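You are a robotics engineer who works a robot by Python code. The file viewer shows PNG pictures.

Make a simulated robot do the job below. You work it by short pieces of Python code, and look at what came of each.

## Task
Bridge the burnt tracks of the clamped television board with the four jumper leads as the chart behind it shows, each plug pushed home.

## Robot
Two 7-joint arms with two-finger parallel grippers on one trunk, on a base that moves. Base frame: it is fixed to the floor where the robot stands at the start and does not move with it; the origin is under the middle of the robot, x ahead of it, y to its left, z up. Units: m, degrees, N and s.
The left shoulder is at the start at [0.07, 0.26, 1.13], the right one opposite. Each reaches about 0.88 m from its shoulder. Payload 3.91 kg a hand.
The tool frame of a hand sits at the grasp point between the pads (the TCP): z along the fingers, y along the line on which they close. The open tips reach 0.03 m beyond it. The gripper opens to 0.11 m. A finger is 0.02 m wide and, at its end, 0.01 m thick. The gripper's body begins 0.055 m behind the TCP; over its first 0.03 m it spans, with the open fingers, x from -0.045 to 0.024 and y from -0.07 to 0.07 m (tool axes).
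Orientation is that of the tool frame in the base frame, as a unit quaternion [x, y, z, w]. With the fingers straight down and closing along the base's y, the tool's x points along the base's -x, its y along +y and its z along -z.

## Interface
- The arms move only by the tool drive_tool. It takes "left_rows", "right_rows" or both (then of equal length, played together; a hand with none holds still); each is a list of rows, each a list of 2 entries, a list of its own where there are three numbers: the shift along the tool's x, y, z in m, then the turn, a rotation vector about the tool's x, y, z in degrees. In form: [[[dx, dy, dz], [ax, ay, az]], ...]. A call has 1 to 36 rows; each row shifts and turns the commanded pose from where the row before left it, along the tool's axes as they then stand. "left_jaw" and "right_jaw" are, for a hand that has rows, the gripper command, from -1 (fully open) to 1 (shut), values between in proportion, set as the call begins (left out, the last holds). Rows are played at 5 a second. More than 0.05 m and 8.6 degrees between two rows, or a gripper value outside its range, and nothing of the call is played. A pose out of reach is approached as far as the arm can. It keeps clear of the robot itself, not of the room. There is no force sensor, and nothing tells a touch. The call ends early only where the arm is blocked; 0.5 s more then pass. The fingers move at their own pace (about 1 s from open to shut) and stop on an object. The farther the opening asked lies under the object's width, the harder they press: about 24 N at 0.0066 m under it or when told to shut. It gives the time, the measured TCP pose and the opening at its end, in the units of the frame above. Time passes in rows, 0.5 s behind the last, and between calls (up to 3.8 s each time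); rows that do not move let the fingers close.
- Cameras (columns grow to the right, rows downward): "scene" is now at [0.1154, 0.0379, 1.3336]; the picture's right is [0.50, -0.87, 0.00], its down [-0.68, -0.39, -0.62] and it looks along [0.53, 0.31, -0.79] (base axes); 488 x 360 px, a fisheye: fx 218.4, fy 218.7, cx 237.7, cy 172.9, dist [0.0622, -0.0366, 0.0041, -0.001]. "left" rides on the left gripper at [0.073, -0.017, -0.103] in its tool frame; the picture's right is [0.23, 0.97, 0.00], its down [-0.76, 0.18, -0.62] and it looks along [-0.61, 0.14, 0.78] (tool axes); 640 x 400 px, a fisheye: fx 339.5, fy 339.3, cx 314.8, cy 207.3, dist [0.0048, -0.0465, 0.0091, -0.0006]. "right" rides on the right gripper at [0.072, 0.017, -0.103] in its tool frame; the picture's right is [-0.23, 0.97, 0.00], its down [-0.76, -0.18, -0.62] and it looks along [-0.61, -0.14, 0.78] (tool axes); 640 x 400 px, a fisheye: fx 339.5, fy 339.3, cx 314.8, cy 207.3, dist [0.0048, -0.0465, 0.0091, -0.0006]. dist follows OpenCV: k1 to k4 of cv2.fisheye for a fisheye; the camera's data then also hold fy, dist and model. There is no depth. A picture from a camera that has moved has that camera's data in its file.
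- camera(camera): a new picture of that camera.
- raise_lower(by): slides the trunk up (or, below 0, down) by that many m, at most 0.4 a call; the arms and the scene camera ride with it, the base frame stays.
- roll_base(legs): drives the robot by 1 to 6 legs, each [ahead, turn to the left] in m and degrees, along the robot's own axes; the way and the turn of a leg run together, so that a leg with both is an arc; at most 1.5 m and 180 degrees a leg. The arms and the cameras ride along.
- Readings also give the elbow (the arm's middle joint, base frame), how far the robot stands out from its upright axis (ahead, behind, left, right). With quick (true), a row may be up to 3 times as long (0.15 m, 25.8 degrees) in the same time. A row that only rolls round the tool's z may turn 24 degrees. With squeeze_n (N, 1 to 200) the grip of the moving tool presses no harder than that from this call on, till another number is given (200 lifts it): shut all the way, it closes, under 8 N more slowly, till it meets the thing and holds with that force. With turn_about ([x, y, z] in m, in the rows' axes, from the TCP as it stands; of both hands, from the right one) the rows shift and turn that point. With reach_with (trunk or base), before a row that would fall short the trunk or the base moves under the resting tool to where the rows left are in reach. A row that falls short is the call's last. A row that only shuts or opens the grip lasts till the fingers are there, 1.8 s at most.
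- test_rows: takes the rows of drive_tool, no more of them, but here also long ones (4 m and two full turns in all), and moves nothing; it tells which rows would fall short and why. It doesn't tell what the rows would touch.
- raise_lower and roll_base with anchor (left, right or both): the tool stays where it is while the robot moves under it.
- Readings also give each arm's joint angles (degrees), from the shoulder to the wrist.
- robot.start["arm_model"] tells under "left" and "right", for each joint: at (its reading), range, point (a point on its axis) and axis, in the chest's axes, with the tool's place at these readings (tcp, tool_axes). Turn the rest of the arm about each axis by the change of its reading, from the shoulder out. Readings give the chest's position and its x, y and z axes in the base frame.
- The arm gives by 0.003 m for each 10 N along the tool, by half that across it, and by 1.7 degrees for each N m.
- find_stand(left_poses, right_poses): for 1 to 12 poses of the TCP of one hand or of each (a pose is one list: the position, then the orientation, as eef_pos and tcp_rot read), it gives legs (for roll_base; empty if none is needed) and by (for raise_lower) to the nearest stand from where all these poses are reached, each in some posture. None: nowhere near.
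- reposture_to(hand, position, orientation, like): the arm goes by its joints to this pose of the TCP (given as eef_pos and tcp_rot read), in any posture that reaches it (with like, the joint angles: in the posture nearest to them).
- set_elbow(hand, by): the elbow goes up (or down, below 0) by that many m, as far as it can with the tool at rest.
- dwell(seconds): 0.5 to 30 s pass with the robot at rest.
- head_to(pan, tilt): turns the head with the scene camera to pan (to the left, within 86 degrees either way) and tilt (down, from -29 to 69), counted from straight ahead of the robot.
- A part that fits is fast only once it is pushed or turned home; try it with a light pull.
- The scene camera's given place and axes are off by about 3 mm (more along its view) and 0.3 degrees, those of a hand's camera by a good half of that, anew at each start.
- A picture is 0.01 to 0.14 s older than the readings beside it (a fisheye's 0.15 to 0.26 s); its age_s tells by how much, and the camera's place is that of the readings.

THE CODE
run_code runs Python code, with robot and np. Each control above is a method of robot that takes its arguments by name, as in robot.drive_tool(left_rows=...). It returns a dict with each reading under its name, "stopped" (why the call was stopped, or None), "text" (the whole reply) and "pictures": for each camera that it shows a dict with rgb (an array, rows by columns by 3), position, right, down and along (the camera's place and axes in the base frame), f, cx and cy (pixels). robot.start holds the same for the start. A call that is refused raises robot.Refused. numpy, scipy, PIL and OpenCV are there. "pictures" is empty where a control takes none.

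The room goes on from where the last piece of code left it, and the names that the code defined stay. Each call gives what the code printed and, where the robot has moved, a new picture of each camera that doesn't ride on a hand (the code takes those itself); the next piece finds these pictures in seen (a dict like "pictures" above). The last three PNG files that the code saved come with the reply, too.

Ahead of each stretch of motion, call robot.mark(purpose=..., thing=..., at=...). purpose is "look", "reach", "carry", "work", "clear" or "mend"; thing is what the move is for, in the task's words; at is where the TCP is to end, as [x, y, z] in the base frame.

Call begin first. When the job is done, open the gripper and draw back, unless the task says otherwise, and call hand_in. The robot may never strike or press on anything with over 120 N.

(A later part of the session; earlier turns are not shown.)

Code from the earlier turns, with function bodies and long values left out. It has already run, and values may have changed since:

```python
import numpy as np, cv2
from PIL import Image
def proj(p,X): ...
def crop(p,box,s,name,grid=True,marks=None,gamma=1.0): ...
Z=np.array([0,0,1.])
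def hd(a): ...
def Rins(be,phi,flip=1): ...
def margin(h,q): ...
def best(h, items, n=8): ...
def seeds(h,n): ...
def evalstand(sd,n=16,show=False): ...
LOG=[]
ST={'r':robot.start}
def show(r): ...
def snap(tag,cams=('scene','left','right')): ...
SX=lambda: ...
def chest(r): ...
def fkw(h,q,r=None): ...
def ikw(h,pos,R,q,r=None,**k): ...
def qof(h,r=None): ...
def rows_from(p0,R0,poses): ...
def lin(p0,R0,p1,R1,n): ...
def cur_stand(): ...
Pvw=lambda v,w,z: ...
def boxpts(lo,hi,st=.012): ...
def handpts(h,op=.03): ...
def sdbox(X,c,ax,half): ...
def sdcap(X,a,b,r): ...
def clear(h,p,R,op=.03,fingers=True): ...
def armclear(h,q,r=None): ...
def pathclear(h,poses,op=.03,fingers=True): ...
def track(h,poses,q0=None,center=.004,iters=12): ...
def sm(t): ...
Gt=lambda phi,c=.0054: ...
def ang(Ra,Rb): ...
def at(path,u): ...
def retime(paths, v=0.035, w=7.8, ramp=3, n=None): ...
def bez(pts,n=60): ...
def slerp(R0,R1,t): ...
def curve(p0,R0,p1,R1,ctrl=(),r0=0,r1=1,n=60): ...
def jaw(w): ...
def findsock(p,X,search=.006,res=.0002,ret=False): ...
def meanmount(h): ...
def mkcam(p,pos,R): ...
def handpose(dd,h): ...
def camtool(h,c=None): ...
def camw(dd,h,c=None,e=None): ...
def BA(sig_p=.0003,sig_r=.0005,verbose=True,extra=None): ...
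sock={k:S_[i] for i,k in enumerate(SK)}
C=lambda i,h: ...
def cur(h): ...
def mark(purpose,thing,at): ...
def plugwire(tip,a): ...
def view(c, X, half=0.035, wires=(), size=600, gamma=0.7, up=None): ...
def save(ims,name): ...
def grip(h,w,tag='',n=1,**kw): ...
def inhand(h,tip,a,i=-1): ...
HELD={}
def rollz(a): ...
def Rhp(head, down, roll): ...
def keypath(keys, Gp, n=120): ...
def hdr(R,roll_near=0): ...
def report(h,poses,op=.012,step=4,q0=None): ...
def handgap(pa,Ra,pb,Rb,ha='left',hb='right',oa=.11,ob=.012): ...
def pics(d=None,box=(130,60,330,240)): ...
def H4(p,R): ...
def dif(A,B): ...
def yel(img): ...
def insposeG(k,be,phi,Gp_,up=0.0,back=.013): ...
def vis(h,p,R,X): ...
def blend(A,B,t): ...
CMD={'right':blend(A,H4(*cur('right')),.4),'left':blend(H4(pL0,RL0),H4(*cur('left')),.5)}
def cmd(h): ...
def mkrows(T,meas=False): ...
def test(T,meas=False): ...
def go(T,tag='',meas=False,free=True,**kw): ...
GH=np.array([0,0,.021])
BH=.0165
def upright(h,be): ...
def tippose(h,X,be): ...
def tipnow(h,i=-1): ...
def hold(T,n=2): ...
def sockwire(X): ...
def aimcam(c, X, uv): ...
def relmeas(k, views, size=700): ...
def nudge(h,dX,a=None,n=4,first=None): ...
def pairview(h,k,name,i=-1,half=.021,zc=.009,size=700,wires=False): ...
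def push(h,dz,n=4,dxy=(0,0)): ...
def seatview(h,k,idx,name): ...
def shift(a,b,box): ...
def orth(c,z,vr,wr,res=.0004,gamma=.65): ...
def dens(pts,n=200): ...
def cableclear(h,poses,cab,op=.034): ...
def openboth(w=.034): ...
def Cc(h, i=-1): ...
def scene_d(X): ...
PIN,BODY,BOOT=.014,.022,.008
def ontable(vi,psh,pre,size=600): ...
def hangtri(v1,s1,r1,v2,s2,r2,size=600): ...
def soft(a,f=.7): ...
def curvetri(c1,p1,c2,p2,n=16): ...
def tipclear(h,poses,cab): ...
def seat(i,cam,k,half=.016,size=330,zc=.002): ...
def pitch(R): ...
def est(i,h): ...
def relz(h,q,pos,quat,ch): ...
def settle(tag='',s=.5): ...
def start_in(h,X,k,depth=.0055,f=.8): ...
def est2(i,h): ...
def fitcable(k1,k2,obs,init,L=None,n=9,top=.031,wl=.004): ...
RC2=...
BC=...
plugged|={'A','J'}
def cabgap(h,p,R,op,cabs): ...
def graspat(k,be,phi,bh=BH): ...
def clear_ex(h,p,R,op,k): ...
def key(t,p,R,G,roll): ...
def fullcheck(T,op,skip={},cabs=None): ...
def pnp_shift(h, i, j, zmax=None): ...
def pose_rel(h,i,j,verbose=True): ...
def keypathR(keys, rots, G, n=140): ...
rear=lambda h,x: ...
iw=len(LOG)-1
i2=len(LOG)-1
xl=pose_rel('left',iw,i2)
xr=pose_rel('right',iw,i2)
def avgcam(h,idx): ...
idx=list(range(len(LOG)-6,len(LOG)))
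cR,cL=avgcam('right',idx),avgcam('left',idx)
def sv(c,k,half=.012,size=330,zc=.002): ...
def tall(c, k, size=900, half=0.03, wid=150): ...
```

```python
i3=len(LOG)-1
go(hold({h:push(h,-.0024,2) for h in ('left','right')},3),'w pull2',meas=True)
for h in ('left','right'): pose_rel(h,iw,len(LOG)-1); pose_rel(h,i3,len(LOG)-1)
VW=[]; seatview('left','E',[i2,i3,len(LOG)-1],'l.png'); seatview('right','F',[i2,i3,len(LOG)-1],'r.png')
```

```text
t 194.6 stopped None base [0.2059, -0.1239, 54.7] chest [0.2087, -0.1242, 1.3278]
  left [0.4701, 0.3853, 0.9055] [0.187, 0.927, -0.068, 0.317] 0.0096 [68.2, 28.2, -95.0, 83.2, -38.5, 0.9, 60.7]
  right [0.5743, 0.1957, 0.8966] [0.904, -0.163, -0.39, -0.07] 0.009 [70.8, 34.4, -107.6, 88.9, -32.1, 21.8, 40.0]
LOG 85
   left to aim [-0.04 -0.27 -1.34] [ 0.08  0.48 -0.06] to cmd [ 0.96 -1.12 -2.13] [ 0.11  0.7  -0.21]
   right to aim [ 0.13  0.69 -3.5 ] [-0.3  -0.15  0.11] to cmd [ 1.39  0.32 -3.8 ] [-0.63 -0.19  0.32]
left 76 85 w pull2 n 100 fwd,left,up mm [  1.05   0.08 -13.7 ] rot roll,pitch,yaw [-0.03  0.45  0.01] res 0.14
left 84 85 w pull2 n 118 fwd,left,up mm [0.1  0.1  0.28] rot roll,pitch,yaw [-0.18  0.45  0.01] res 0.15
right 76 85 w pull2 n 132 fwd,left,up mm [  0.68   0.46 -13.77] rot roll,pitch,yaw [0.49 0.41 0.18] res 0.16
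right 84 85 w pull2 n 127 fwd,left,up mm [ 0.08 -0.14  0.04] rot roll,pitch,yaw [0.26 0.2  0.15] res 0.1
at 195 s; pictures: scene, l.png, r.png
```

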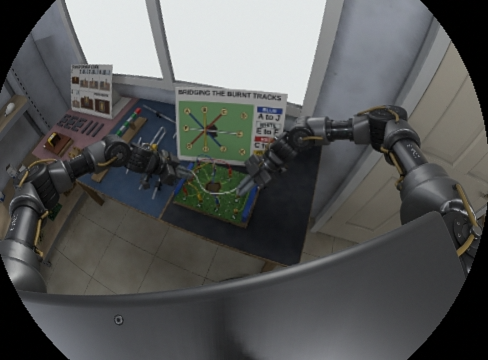

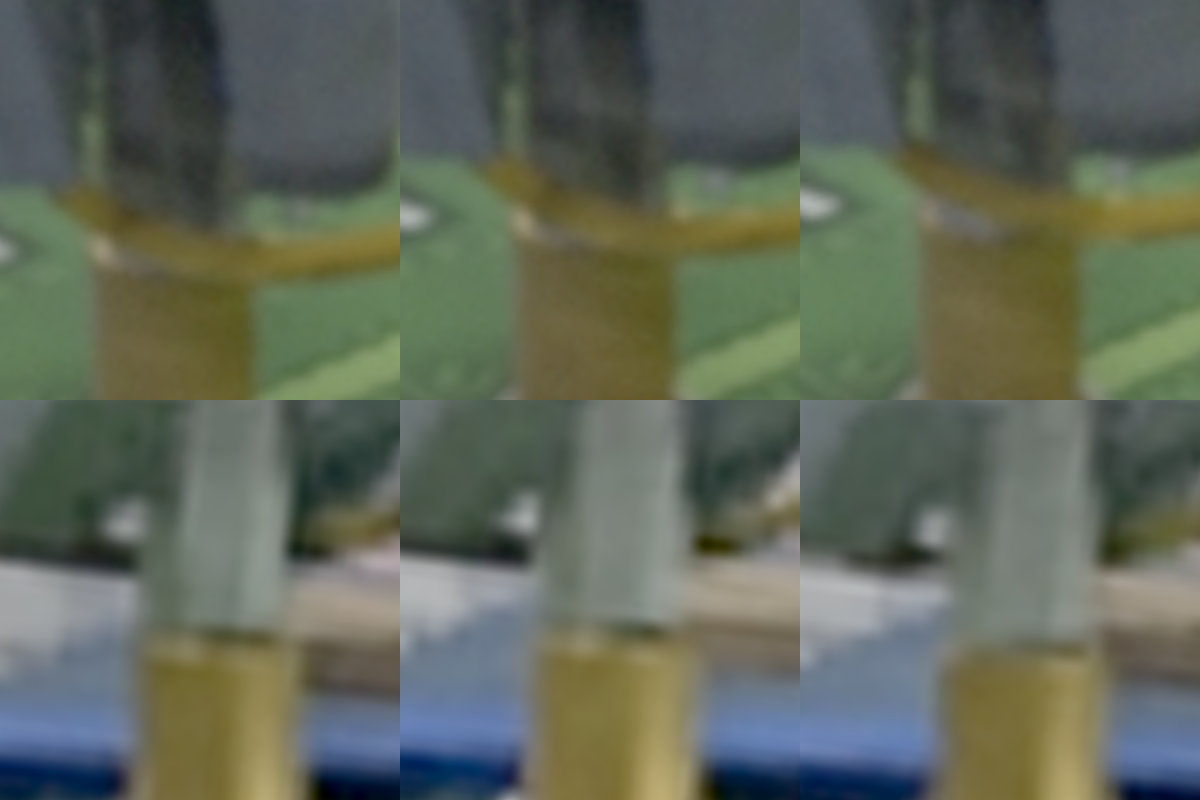

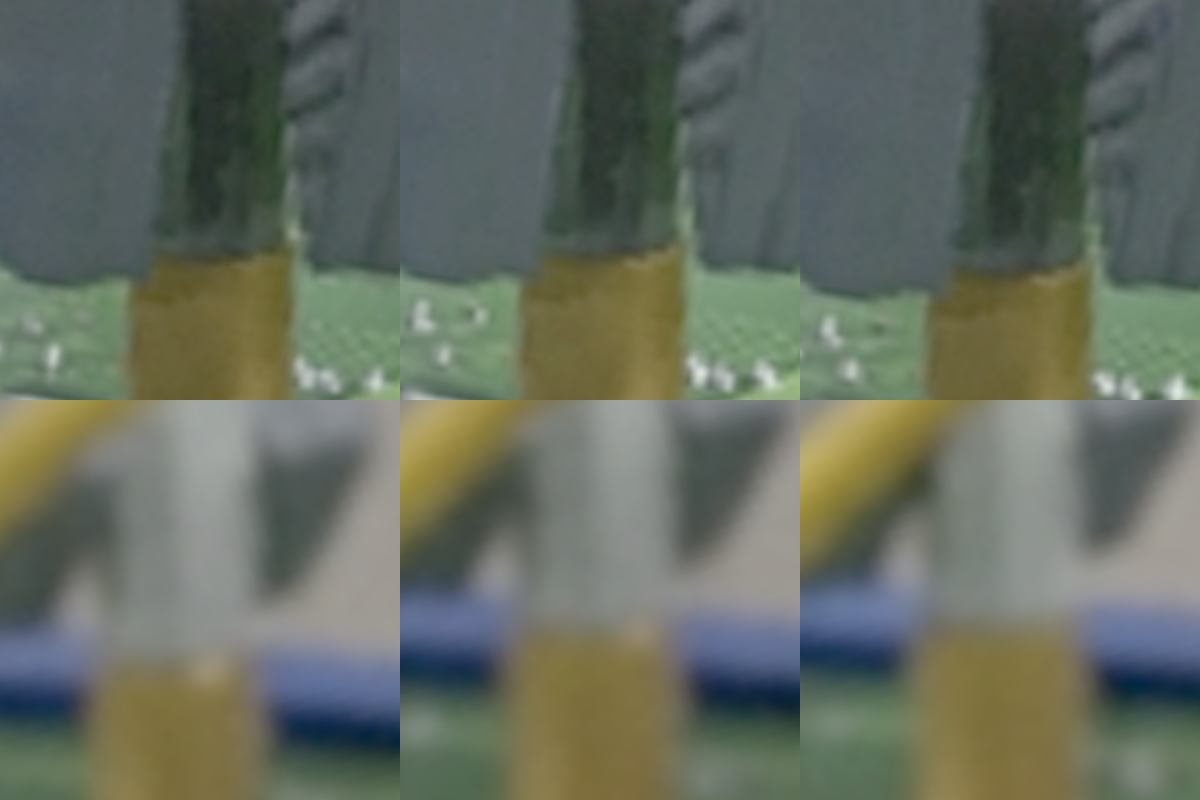

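```python
d=LOG[-1]; plugged|={'E','F'}
Image.fromarray((255*(d['right']['rgb']/255.)**.7).astype(np.uint8)).resize((1280,800),Image.LANCZOS).save('r.png'); Image.fromarray((255*(d['left']['rgb']/255.)**.7).astype(np.uint8)).resize((1280,800),Image.LANCZOS).save('l.png')
crop(d['scene'],(175,148,245,212),14,'s.png',gamma=.7)
```

```text
at 195 s; pictures: r.png, l.png, s.png
```

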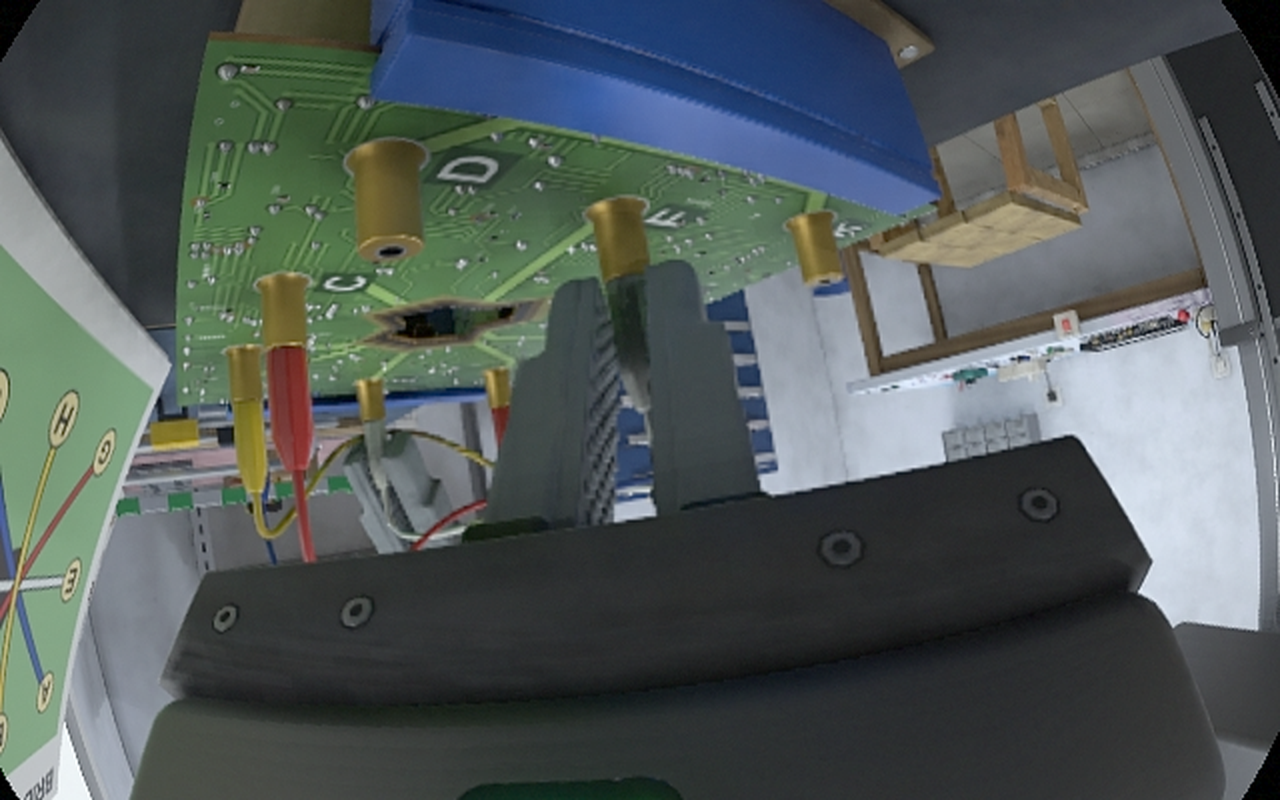

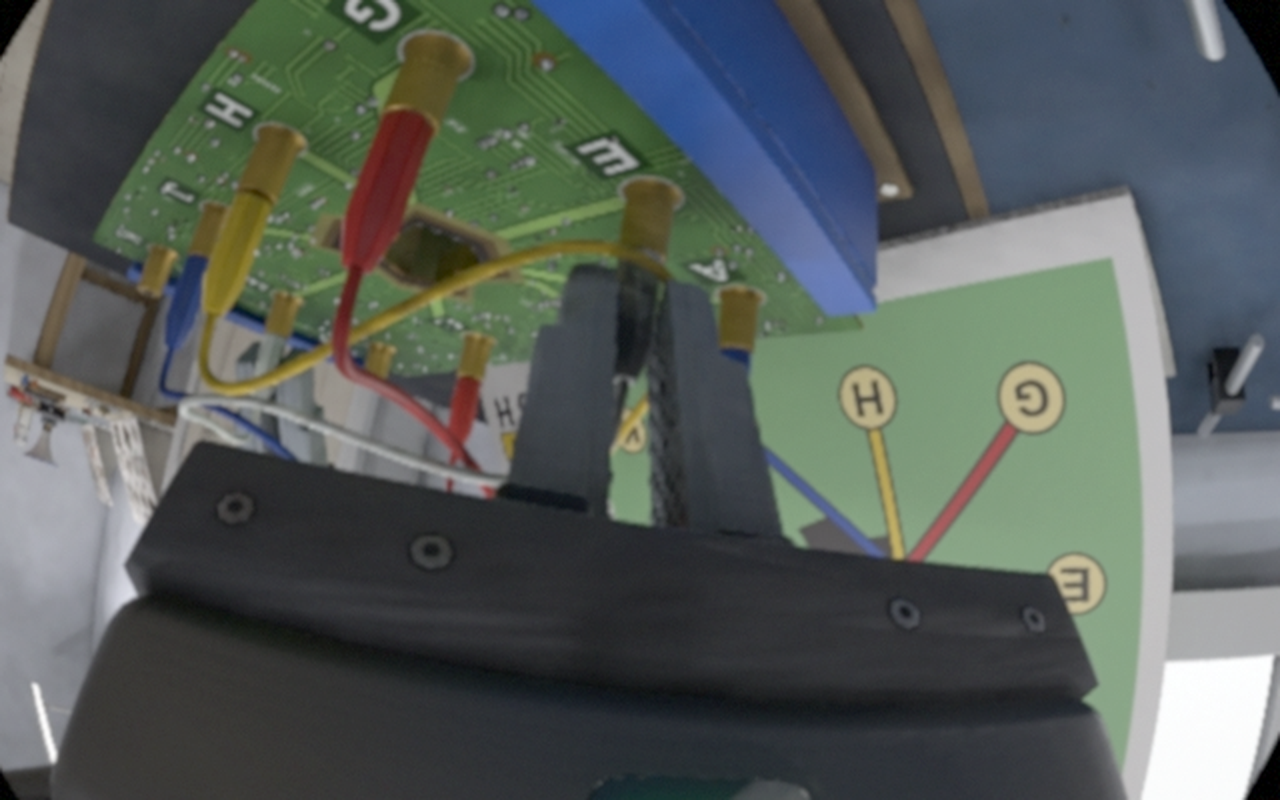

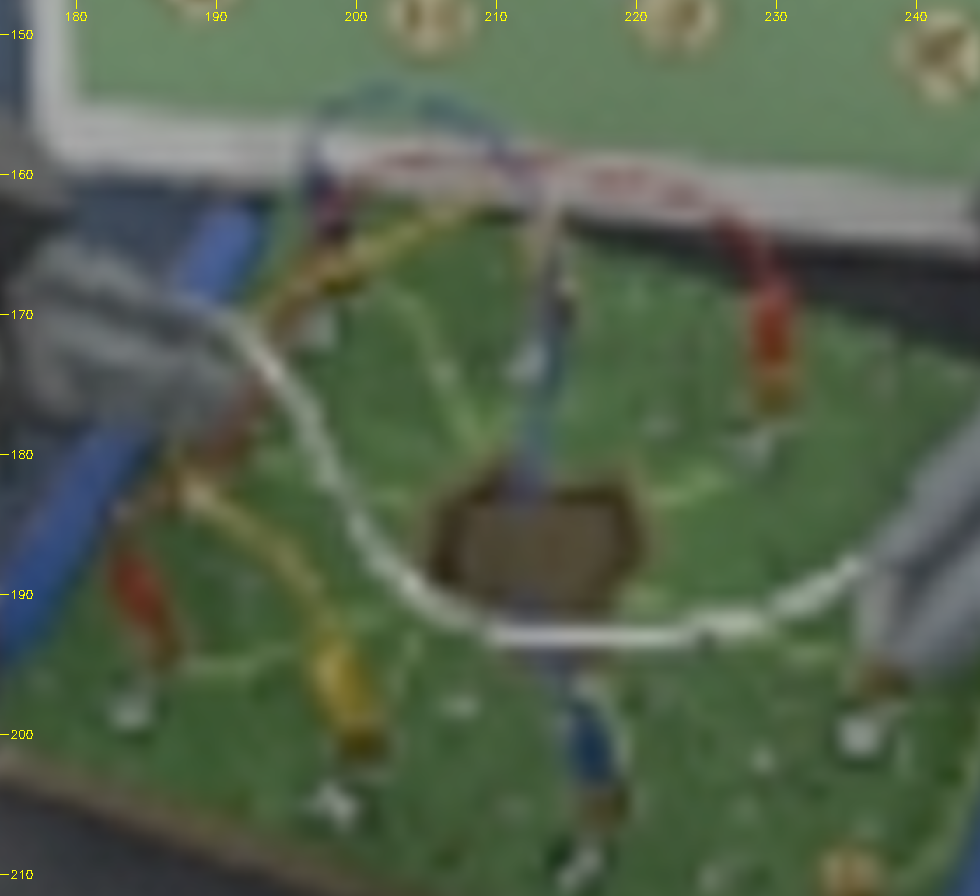

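```python
WC=fitcable('E','F',[(C(-1,'left'),[(250,241),(220,233),(180,221),(140,207),(110,200),(95,201),(91,206),(100,212),(120,221)],1.5),
 (d['scene'],[(192,171.5),(196,176.5),(198.5,182),(201.5,187.5),(206,191.3),(212,193),(220,193),(228,192),(233,190)],.7),(C(-1,'right'),[(191,248),(195,262),(205,269),(228,267)],1.5)],
 np.array([Pvw(.58,.14,.928),Pvw(.555,.10,.922),Pvw(.545,.06,.92),Pvw(.56,.01,.922)]),n=9)
pl,Rl=cmd('left'); pr,Rr=cmd('right'); pl=pl-.0033*Z; pr=pr-.0033*Z
pH,RH_=graspat('H',-35,45,BH+.001); pH=pH+.0001*hd(-35+22.3+90)
g0=pl+Rl@GH
kl=[(0,g0),(1,g0-.04*Rl[:,2]),(2,Pvw(.545,.185,.952)),(3,Pvw(.505,.15,.945)),(4,pH+RH_@GH-.035*RH_[:,2])]
g1=pr+Rr@GH; Rend=Rins(128+22.3,40)
kr=[(0,g1),(1,g1-.035*Rr[:,2]),(4,Pvw(.622,-.072,.935))]
T=retime({'left':keypathR(kl,[(1,3.6,Rl,RH_)],GH),'right':keypathR(kr,[(1,4,Rr,Rend)],GH)},v=.022,w=6,ramp=3)
fullcheck(T,{'left':.024,'right':.024},{'left':'EH','right':'FF'},cabs=(RC2,BC,WC))
pe,Re=T['right'][-1]; print('H at',vis('right',pe,Re,sock['H']),vis('right',pe,Re,sock['H']+.02*Z),'J',vis('right',pe,Re,sock['J']),'F',vis('right',pe,Re,sock['F']+.03*Z),'white',vis('right',pe,Re,WC[::4]).tolist())
print(clear('right',pe,Re,.11),cabgap('right',pe,Re,.11,(RC2,BC,WC)),cabgap('left',pH,RH_,.026,(RC2,BC,WC)))
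```

```text
E F len 0.248 cost 15.5
[(0.591, 0.165, 0.902), (0.591, 0.158, 0.92), (0.585, 0.143, 0.927), (0.574, 0.126, 0.926), (0.562, 0.112, 0.923), (0.549, 0.098, 0.921), (0.54, 0.082, 0.92), (0.536, 0.064, 0.92), (0.538, 0.045, 0.921), (0.544, 0.027, 0.921), (0.553, 0.01, 0.92), (0.566, -0.003, 0.922), (0.581, -0.014, 0.919), (0.587, -0.02, 0.902)]
left n 12 err 0.0 margin 29.6 q [ 58.  40. -92. 113. -27. -23.  69.] {'table': 0.078, 'board': 0.018, 'chart': 0.129, 'rods': 0.084, 'sock': 0.02} {'table': 0.197, 'board': 0.146, 'chart': 0.223, 'wall': 0.443, 'rods': 0.167, 'sock': 0.122}
   cab [0.011, 0.009, 0.015, 0.027, 0.033, 0.032, 0.033, 0.029, 0.02, 0.02, 0.024, 0.025]
   chart [0.129, 0.134, 0.147, 0.164, 0.183, 0.202, 0.218, 0.231, 0.235, 0.232, 0.228, 0.228]
right n 12 err 0.0 margin 39.9 q [  70.   48. -101.  100.  -32.   20.   45.] {'table': 0.07, 'board': 0.01, 'chart': 0.104, 'rods': 0.267, 'sock': 0.025} {'table': 0.168, 'board': 0.123, 'chart': 0.107, 'wall': 0.126, 'rods': 0.38, 'sock': 0.133}
   cab [0.016, 0.015, 0.021, 0.029, 0.035, 0.043, 0.047, 0.052, 0.055, 0.057, 0.058, 0.058]
   chart [0.104, 0.104, 0.104, 0.107, 0.11, 0.113, 0.115, 0.117, 0.119, 0.121, 0.122, 0.122]
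gap 0.146
H at [[307. 133.]] [[310. 152.]] J [[334. 112.]] F [[313. 126.]] white [[229.0, 182.0], [236.0, 200.0], [254.0, 198.0], [275.0, 191.0], [297.0, 183.0], [317.0, 177.0], [331.0, 172.0], [336.0, 166.0], [335.0, 162.0], [322.0, 156.0]]
{'table': 0.122, 'board': 0.062, 'chart': 0.122, 'wall': 0.206, 'rods': 0.301, 'sock': 0.051} 0.062 0.019
at 195 s; pictures: none, as the robot has not moved
```

```python
Rend=Rins(112+22.3,38); kr=[(0,g1),(1,g1-.035*Rr[:,2]),(4,Pvw(.582,-.075,.93))]
T=retime({'left':keypathR(kl,[(1,3.6,Rl,RH_)],GH),'right':keypathR(kr,[(1,4,Rr,Rend)],GH)},v=.022,w=6,ramp=3)
fullcheck(T,{'left':.024,'right':.024},{'left':'EH','right':'FF'},cabs=(RC2,BC,WC))
pe,Re=T['right'][-1]; print('H at',vis('right',pe,Re,sock['H']),'J',vis('right',pe,Re,sock['J']+.03*Z),'F',vis('right',pe,Re,sock['F']+.03*Z),clear('right',pe,Re,.11))
qs,es=track('right',T['right'])
if margin('right',qs).min()>20 and min(clear('right',pe,Re,.11).values())>.02:
    mark('clear','white plugs in E and F',pl-.04*Rl[:,2])
    rows={h+'_rows':rows_from(*cur(h),push(h,.0033,2)) for h in ('left','right')}
    r=robot.drive_tool(**rows); ST['r']=r; CMD['left']=H4(pl,Rl); CMD['right']=H4(pr,Rr)
    openboth(.025)
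    mark('mend','yellow plug H that did not catch',T['left'][-1][0])
    go(hold(T,3),'H re pre2')
    VW=[]; save([view(Cc('left'),sock['H']+.012*Z,.03,plugwire(sock['H']-(PIN-.0012)*Z,-Z),size=600,gamma=.55),view(C(-1,'right'),sock['H']+.012*Z,.03,size=600,gamma=.55)],'a.png')
    Image.fromarray((255*(LOG[-1]['right']['rgb']/255.)**.7).astype(np.uint8)).resize((1280,800),Image.LANCZOS).save('r.png'); Image.fromarray((255*(LOG[-1]['left']['rgb']/255.)**.7).astype(np.uint8)).resize((1280,800),Image.LANCZOS).save('l.png')
```

```text
left n 12 err 0.0 margin 29.6 q [ 58.  40. -92. 113. -27. -23.  69.] {'table': 0.078, 'board': 0.018, 'chart': 0.129, 'rods': 0.084, 'sock': 0.02} {'table': 0.197, 'board': 0.146, 'chart': 0.223, 'wall': 0.443, 'rods': 0.167, 'sock': 0.122}
   cab [0.011, 0.009, 0.014, 0.027, 0.033, 0.032, 0.033, 0.029, 0.02, 0.02, 0.024, 0.025]
   chart [0.129, 0.134, 0.147, 0.164, 0.183, 0.201, 0.218, 0.231, 0.235, 0.232, 0.228, 0.228]
right n 12 err 0.0 margin 29.8 q [ 61.  53. -98. 114. -20.  -1.  54.] {'table': 0.07, 'board': 0.01, 'chart': 0.103, 'rods': 0.267, 'sock': 0.025} {'table': 0.168, 'board': 0.123, 'chart': 0.106, 'wall': 0.131, 'rods': 0.38, 'sock': 0.133}
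   cab [0.016, 0.015, 0.021, 0.026, 0.028, 0.032, 0.035, 0.038, 0.041, 0.043, 0.044, 0.044]
   chart [0.104, 0.103, 0.103, 0.111, 0.12, 0.131, 0.139, 0.149, 0.16, 0.168, 0.172, 0.173]
gap 0.146
H at [[320. 126.]] J [[338. 141.]] F [[276. 133.]] {'table': 0.117, 'board': 0.057, 'chart': 0.163, 'wall': 0.226, 'rods': 0.315, 'sock': 0.047}
t 197.5 stopped None base [0.206, -0.1239, 54.7] chest [0.2072, -0.1241, 1.3272]
  left [0.4683, 0.3837, 0.9069] [0.187, 0.925, -0.067, 0.325] 0.0246 [67.6, 28.7, -94.7, 83.6, -37.5, 0.8, 60.0]
  right [0.5746, 0.1967, 0.8982] [0.902, -0.165, -0.391, -0.078] 0.0251 [70.4, 34.8, -107.4, 89.1, -31.4, 21.3, 39.6]
t 200.5 stopped None base [0.206, -0.1239, 54.7] chest [0.2079, -0.1241, 1.3289]
  left [0.4113, 0.2919, 0.9267] [0.101, 0.918, -0.043, 0.38] 0.0245 [58.8, 39.6, -93.5, 113.0, -26.5, -23.5, 68.9]
  right [0.5794, 0.1403, 0.9424] [0.828, -0.348, -0.405, -0.17] 0.0251 [62.8, 52.9, -101.0, 113.9, -18.7, -0.7, 54.4]
LOG 86
   left to aim [ 0.73 -1.47  0.5 ] [-0.1   0.01  0.18] to cmd [ 0.73 -1.47  0.5 ] [-0.1   0.01  0.18]
   right to aim [1.23 0.54 0.63] [ 0.07  0.06 -0.08] to cmd [1.23 0.54 0.63] [ 0.07  0.06 -0.08]
at 201 s; pictures: scene, a.png, r.png, l.png
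```

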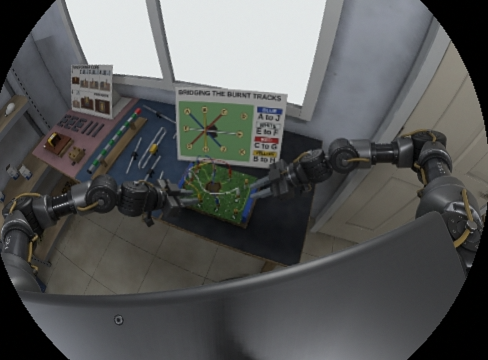

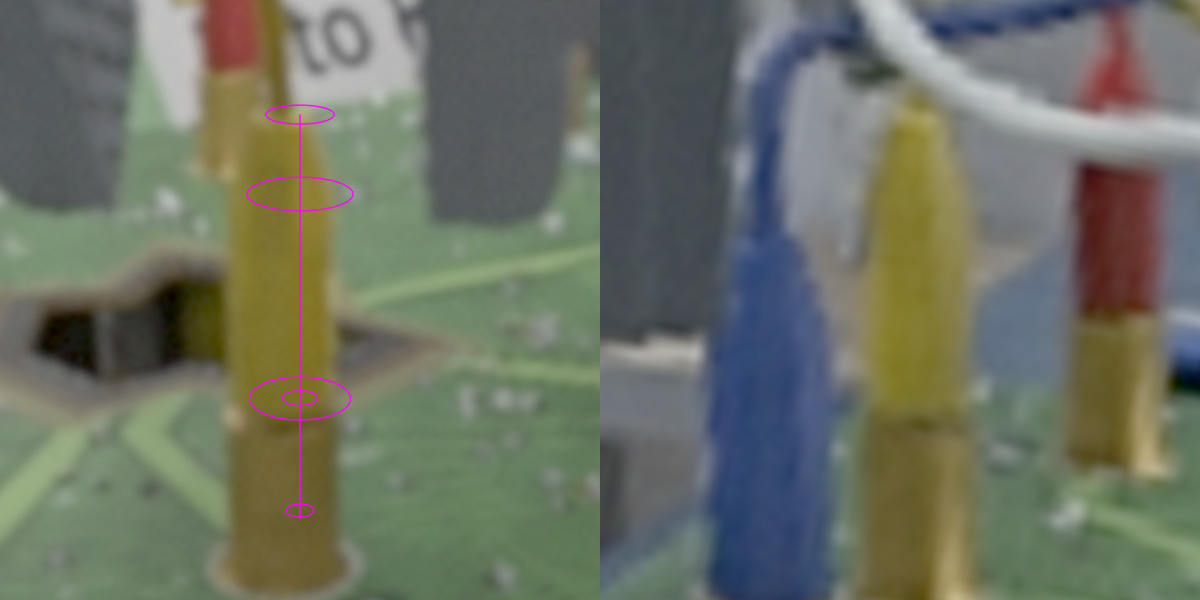

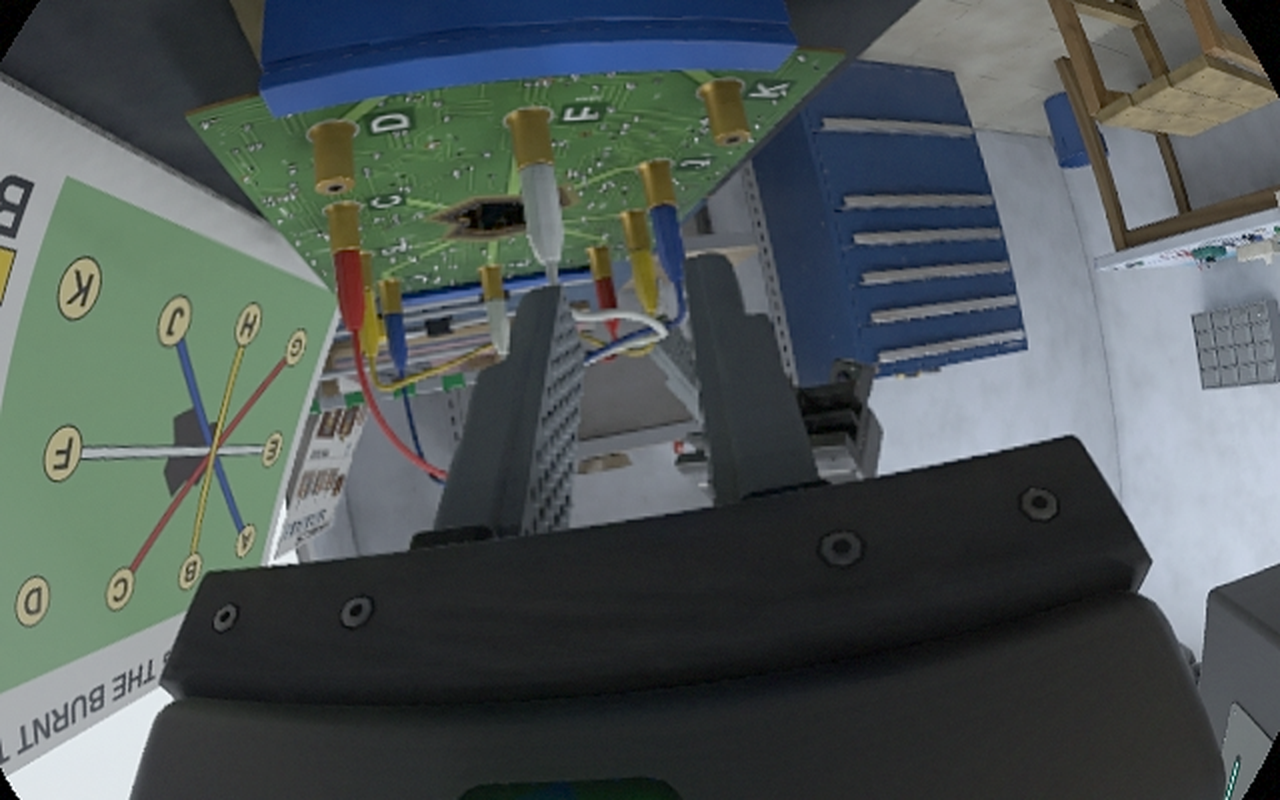

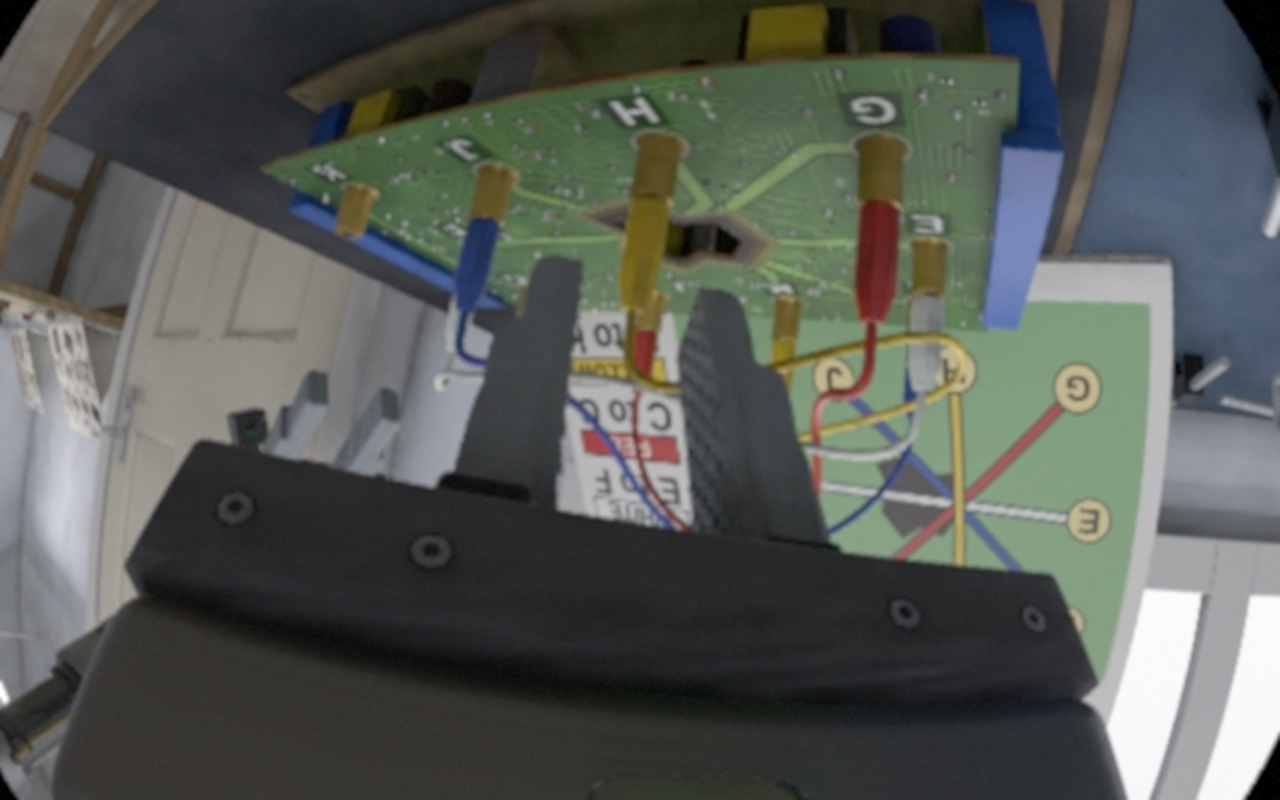

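```python
for _ in range(5): snap('H re pre2 b')
idx=list(range(len(LOG)-6,len(LOG))); cR,cL=avgcam('right',idx),avgcam('left',idx)
save([tall(cL,'J',wid=130),tall(cL,'H',wid=130),tall(C(51,'left'),'H',wid=130),tall(cL,'G',wid=130),tall(cL,'E',wid=130),tall(cL,'B',wid=130)],'l.png')
save([tall(cR,k,wid=130) for k in 'FJHGEA'],'r.png')
```

```text
at 201 s; pictures: l.png, r.png
```

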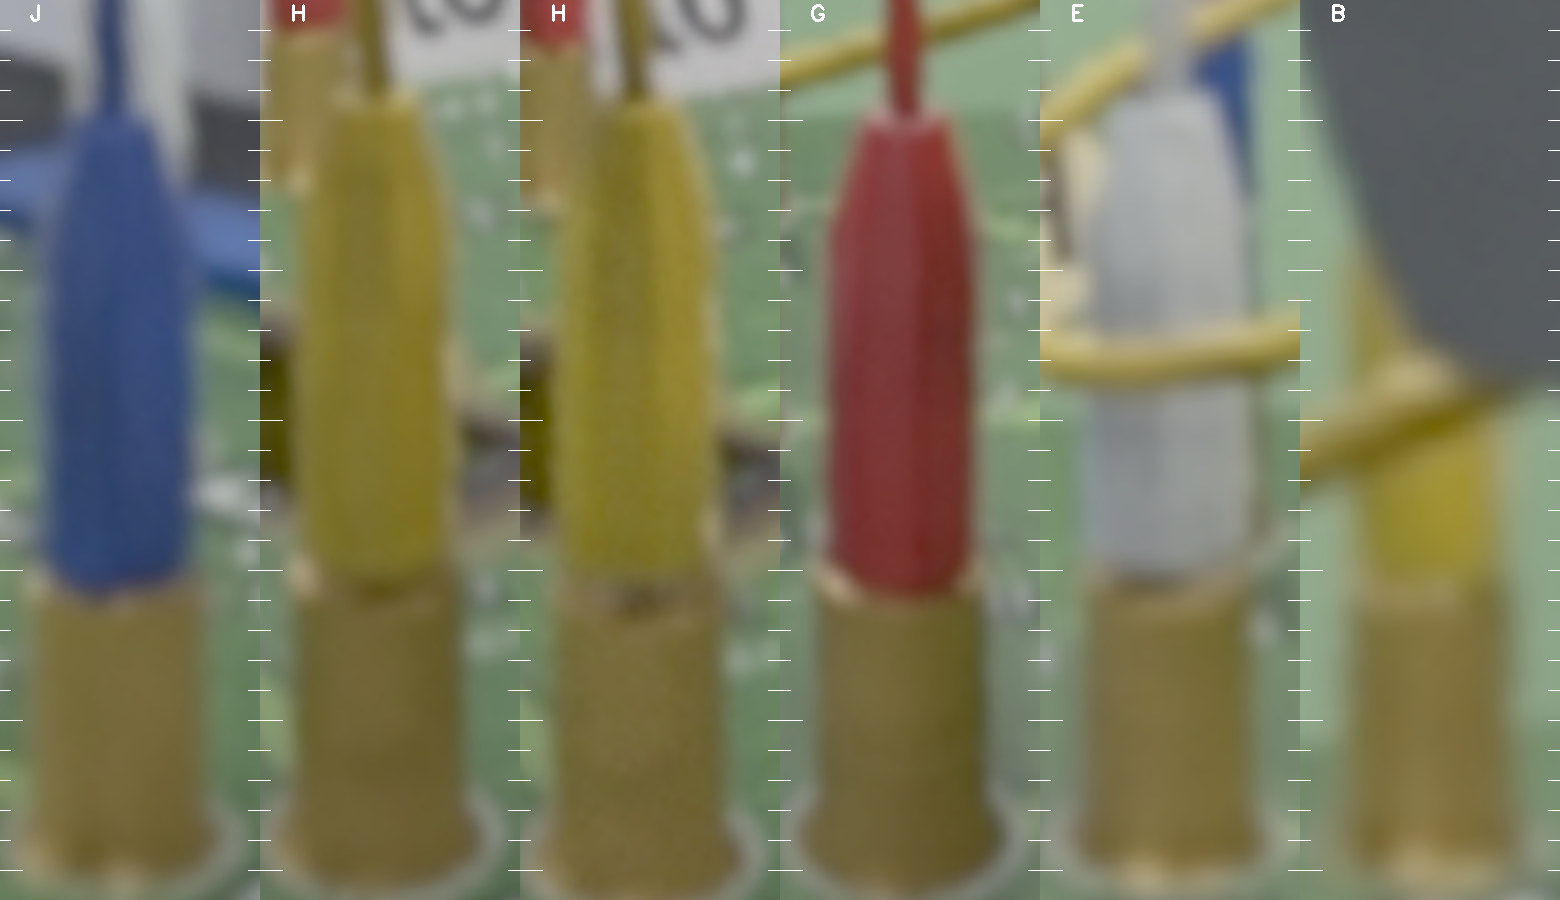

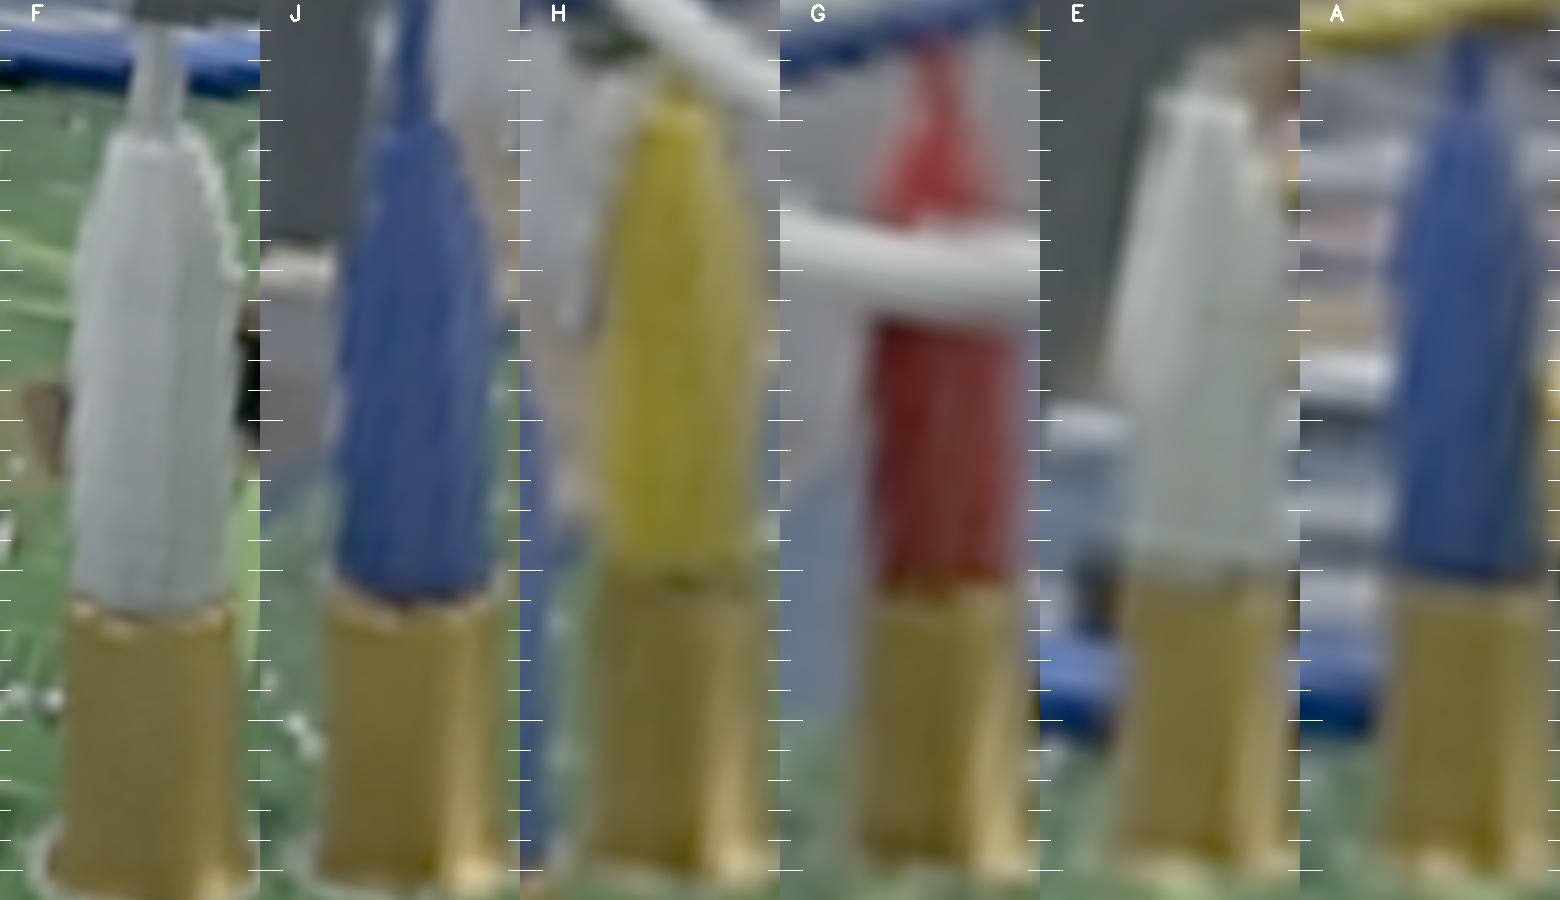

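```python
pH3=pH+.0014*hd(-35+22.3+90)
T=retime({'left':curve(*cmd('left'),pH3,RH_)},n=4,ramp=1.5)
mark('mend','yellow plug H that did not catch',pH3)
go(hold(T,2),'H re at2'); iH=len(LOG)-1
VW=[]; save([view(Cc('left'),sock['H']+.012*Z,.03,plugwire(pH3+RH_@GH-(BH+PIN)*Z,-Z),size=600,gamma=.55),view(C(-1,'right'),sock['H']+.012*Z,.03,size=600,gamma=.55)],'a.png')
pose_rel('left',52,iH)
```

```text
t 201.8 stopped None base [0.206, -0.1239, 54.7] chest [0.2077, -0.1241, 1.3289]
  left [0.4351, 0.2895, 0.9032] [0.101, 0.918, -0.043, 0.38] 0.0245 [56.7, 35.2, -93.5, 106.8, -24.7, -22.7, 66.3]
  right [0.5792, 0.1404, 0.9424] [0.828, -0.348, -0.405, -0.17] 0.0251 [62.8, 52.9, -101.0, 113.9, -18.7, -0.7, 54.4]
LOG 92
   left to aim [ 1.08 -1.68 -0.51] [-0.14 -0.    0.15] to cmd [ 1.08 -1.68 -0.51] [-0.14 -0.    0.15]
left 52 92 H re at2 n 113 fwd,left,up mm [-0.21 -0.4   0.69] rot roll,pitch,yaw [-0.14  0.2   0.11] res 0.38
at 202 s; pictures: scene, a.png
```

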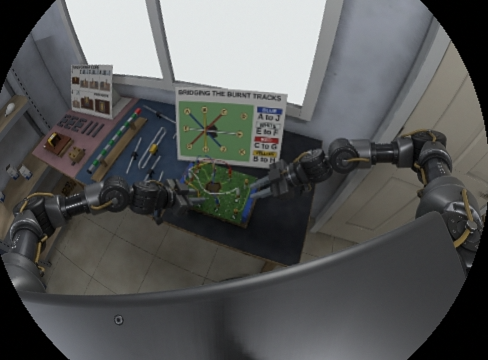

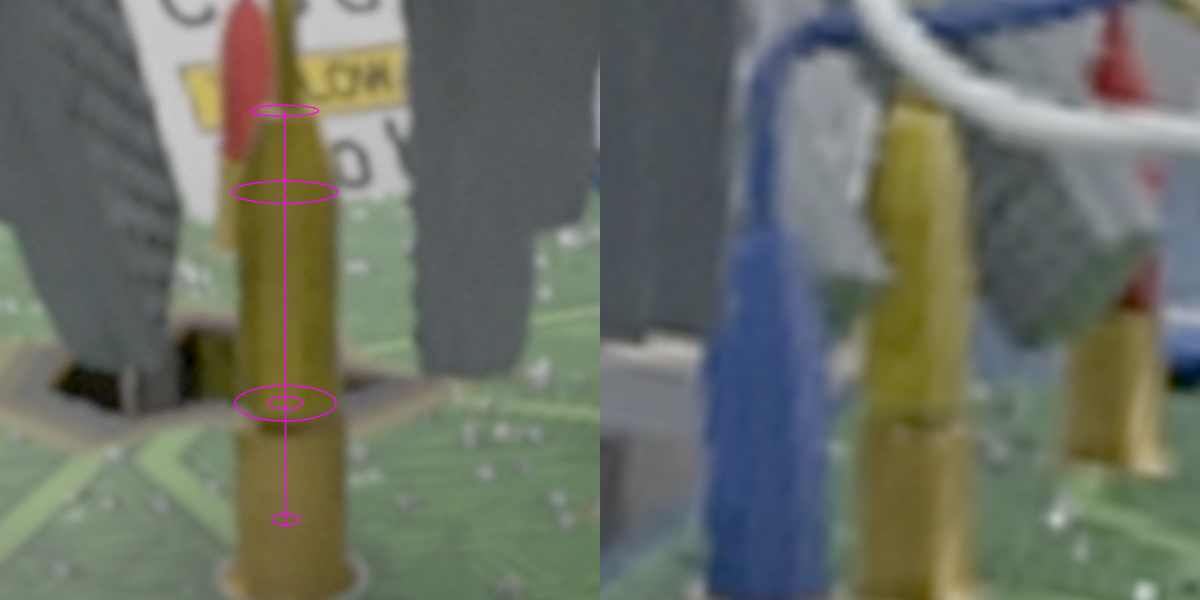

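```python
p0,R0=cmd('left'); bk=-hd(-35+22.3)
HELD['left']=(np.array([0.0215,0,0.042])+np.array([.707,0,.707])*.0011,np.array([.70711,0,.70711]))
up=[(p0+Z*z_*.001+bk*b_*.001,R0) for z_,b_ in [(3,0),(9,0),(16,0),(24,3),(34,10),(45,16),(55,19),(61,20),(63,20)]]
print([cabgap('left',*x,.011,[WC]) for x in up],[cabgap('left',*x,.011,[RC2,BC]) for x in up],[clear_ex('left',*x,.011,'H')['sock'] for x in up])
grip('left',0,'H re closed2',n=2)
mark('mend','yellow plug H: lift well clear to press it home again',up[-1][0])
go(hold({'left':up},4),'H lifted3')
VW=[]; Image.fromarray((255*(LOG[-1]['right']['rgb']/255.)**.7).astype(np.uint8)).resize((1280,800),Image.LANCZOS).save('r.png'); Image.fromarray((255*(LOG[-1]['left']['rgb']/255.)**.7).astype(np.uint8)).resize((1280,800),Image.LANCZOS).save('l.png')
t_,a_=tipnow('left'); save([view(C(-1,c),t_+.01*Z,.022,size=600,gamma=.55) for c in ('left','right')],'a.png')
```

```text
[0.024, 0.019, 0.015, 0.011, 0.015, 0.024, 0.033, 0.038, 0.039] [0.026, 0.025, 0.026, 0.026, 0.031, 0.031, 0.033, 0.036, 0.037] [0.025, 0.026, 0.028, 0.031, 0.035, 0.037, 0.041, 0.045, 0.046]
t 202.8 stopped None base [0.206, -0.1239, 54.7] chest [0.2077, -0.124, 1.3289]
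  left [0.4352, 0.2897, 0.9031] [0.101, 0.918, -0.043, 0.38] 0.0093 [56.7, 35.2, -93.5, 106.8, -24.7, -22.7, 66.3]
  right [0.5793, 0.1404, 0.9424] [0.828, -0.348, -0.405, -0.17] 0.0251 [62.8, 52.9, -101.0, 113.9, -18.7, -0.7, 54.4]
LOG 93
t 205.5 stopped None base [0.206, -0.1239, 54.7] chest [0.2078, -0.1239, 1.3287]
  left [0.4139, 0.2952, 0.9649] [0.101, 0.918, -0.043, 0.38] 0.0093 [63.3, 40.2, -92.2, 117.0, -31.4, -24.0, 75.3]
  right [0.5793, 0.1402, 0.9426] [0.828, -0.348, -0.405, -0.17] 0.0251 [62.8, 52.9, -101.0, 114.0, -18.8, -0.7, 54.4]
LOG 94
   left to aim [-2.84 -0.24 -1.14] [-0.    0.03  0.15] to cmd [-2.84 -0.24 -1.14] [-0.    0.03  0.15]
at 206 s; pictures: scene, r.png, l.png, a.png
```

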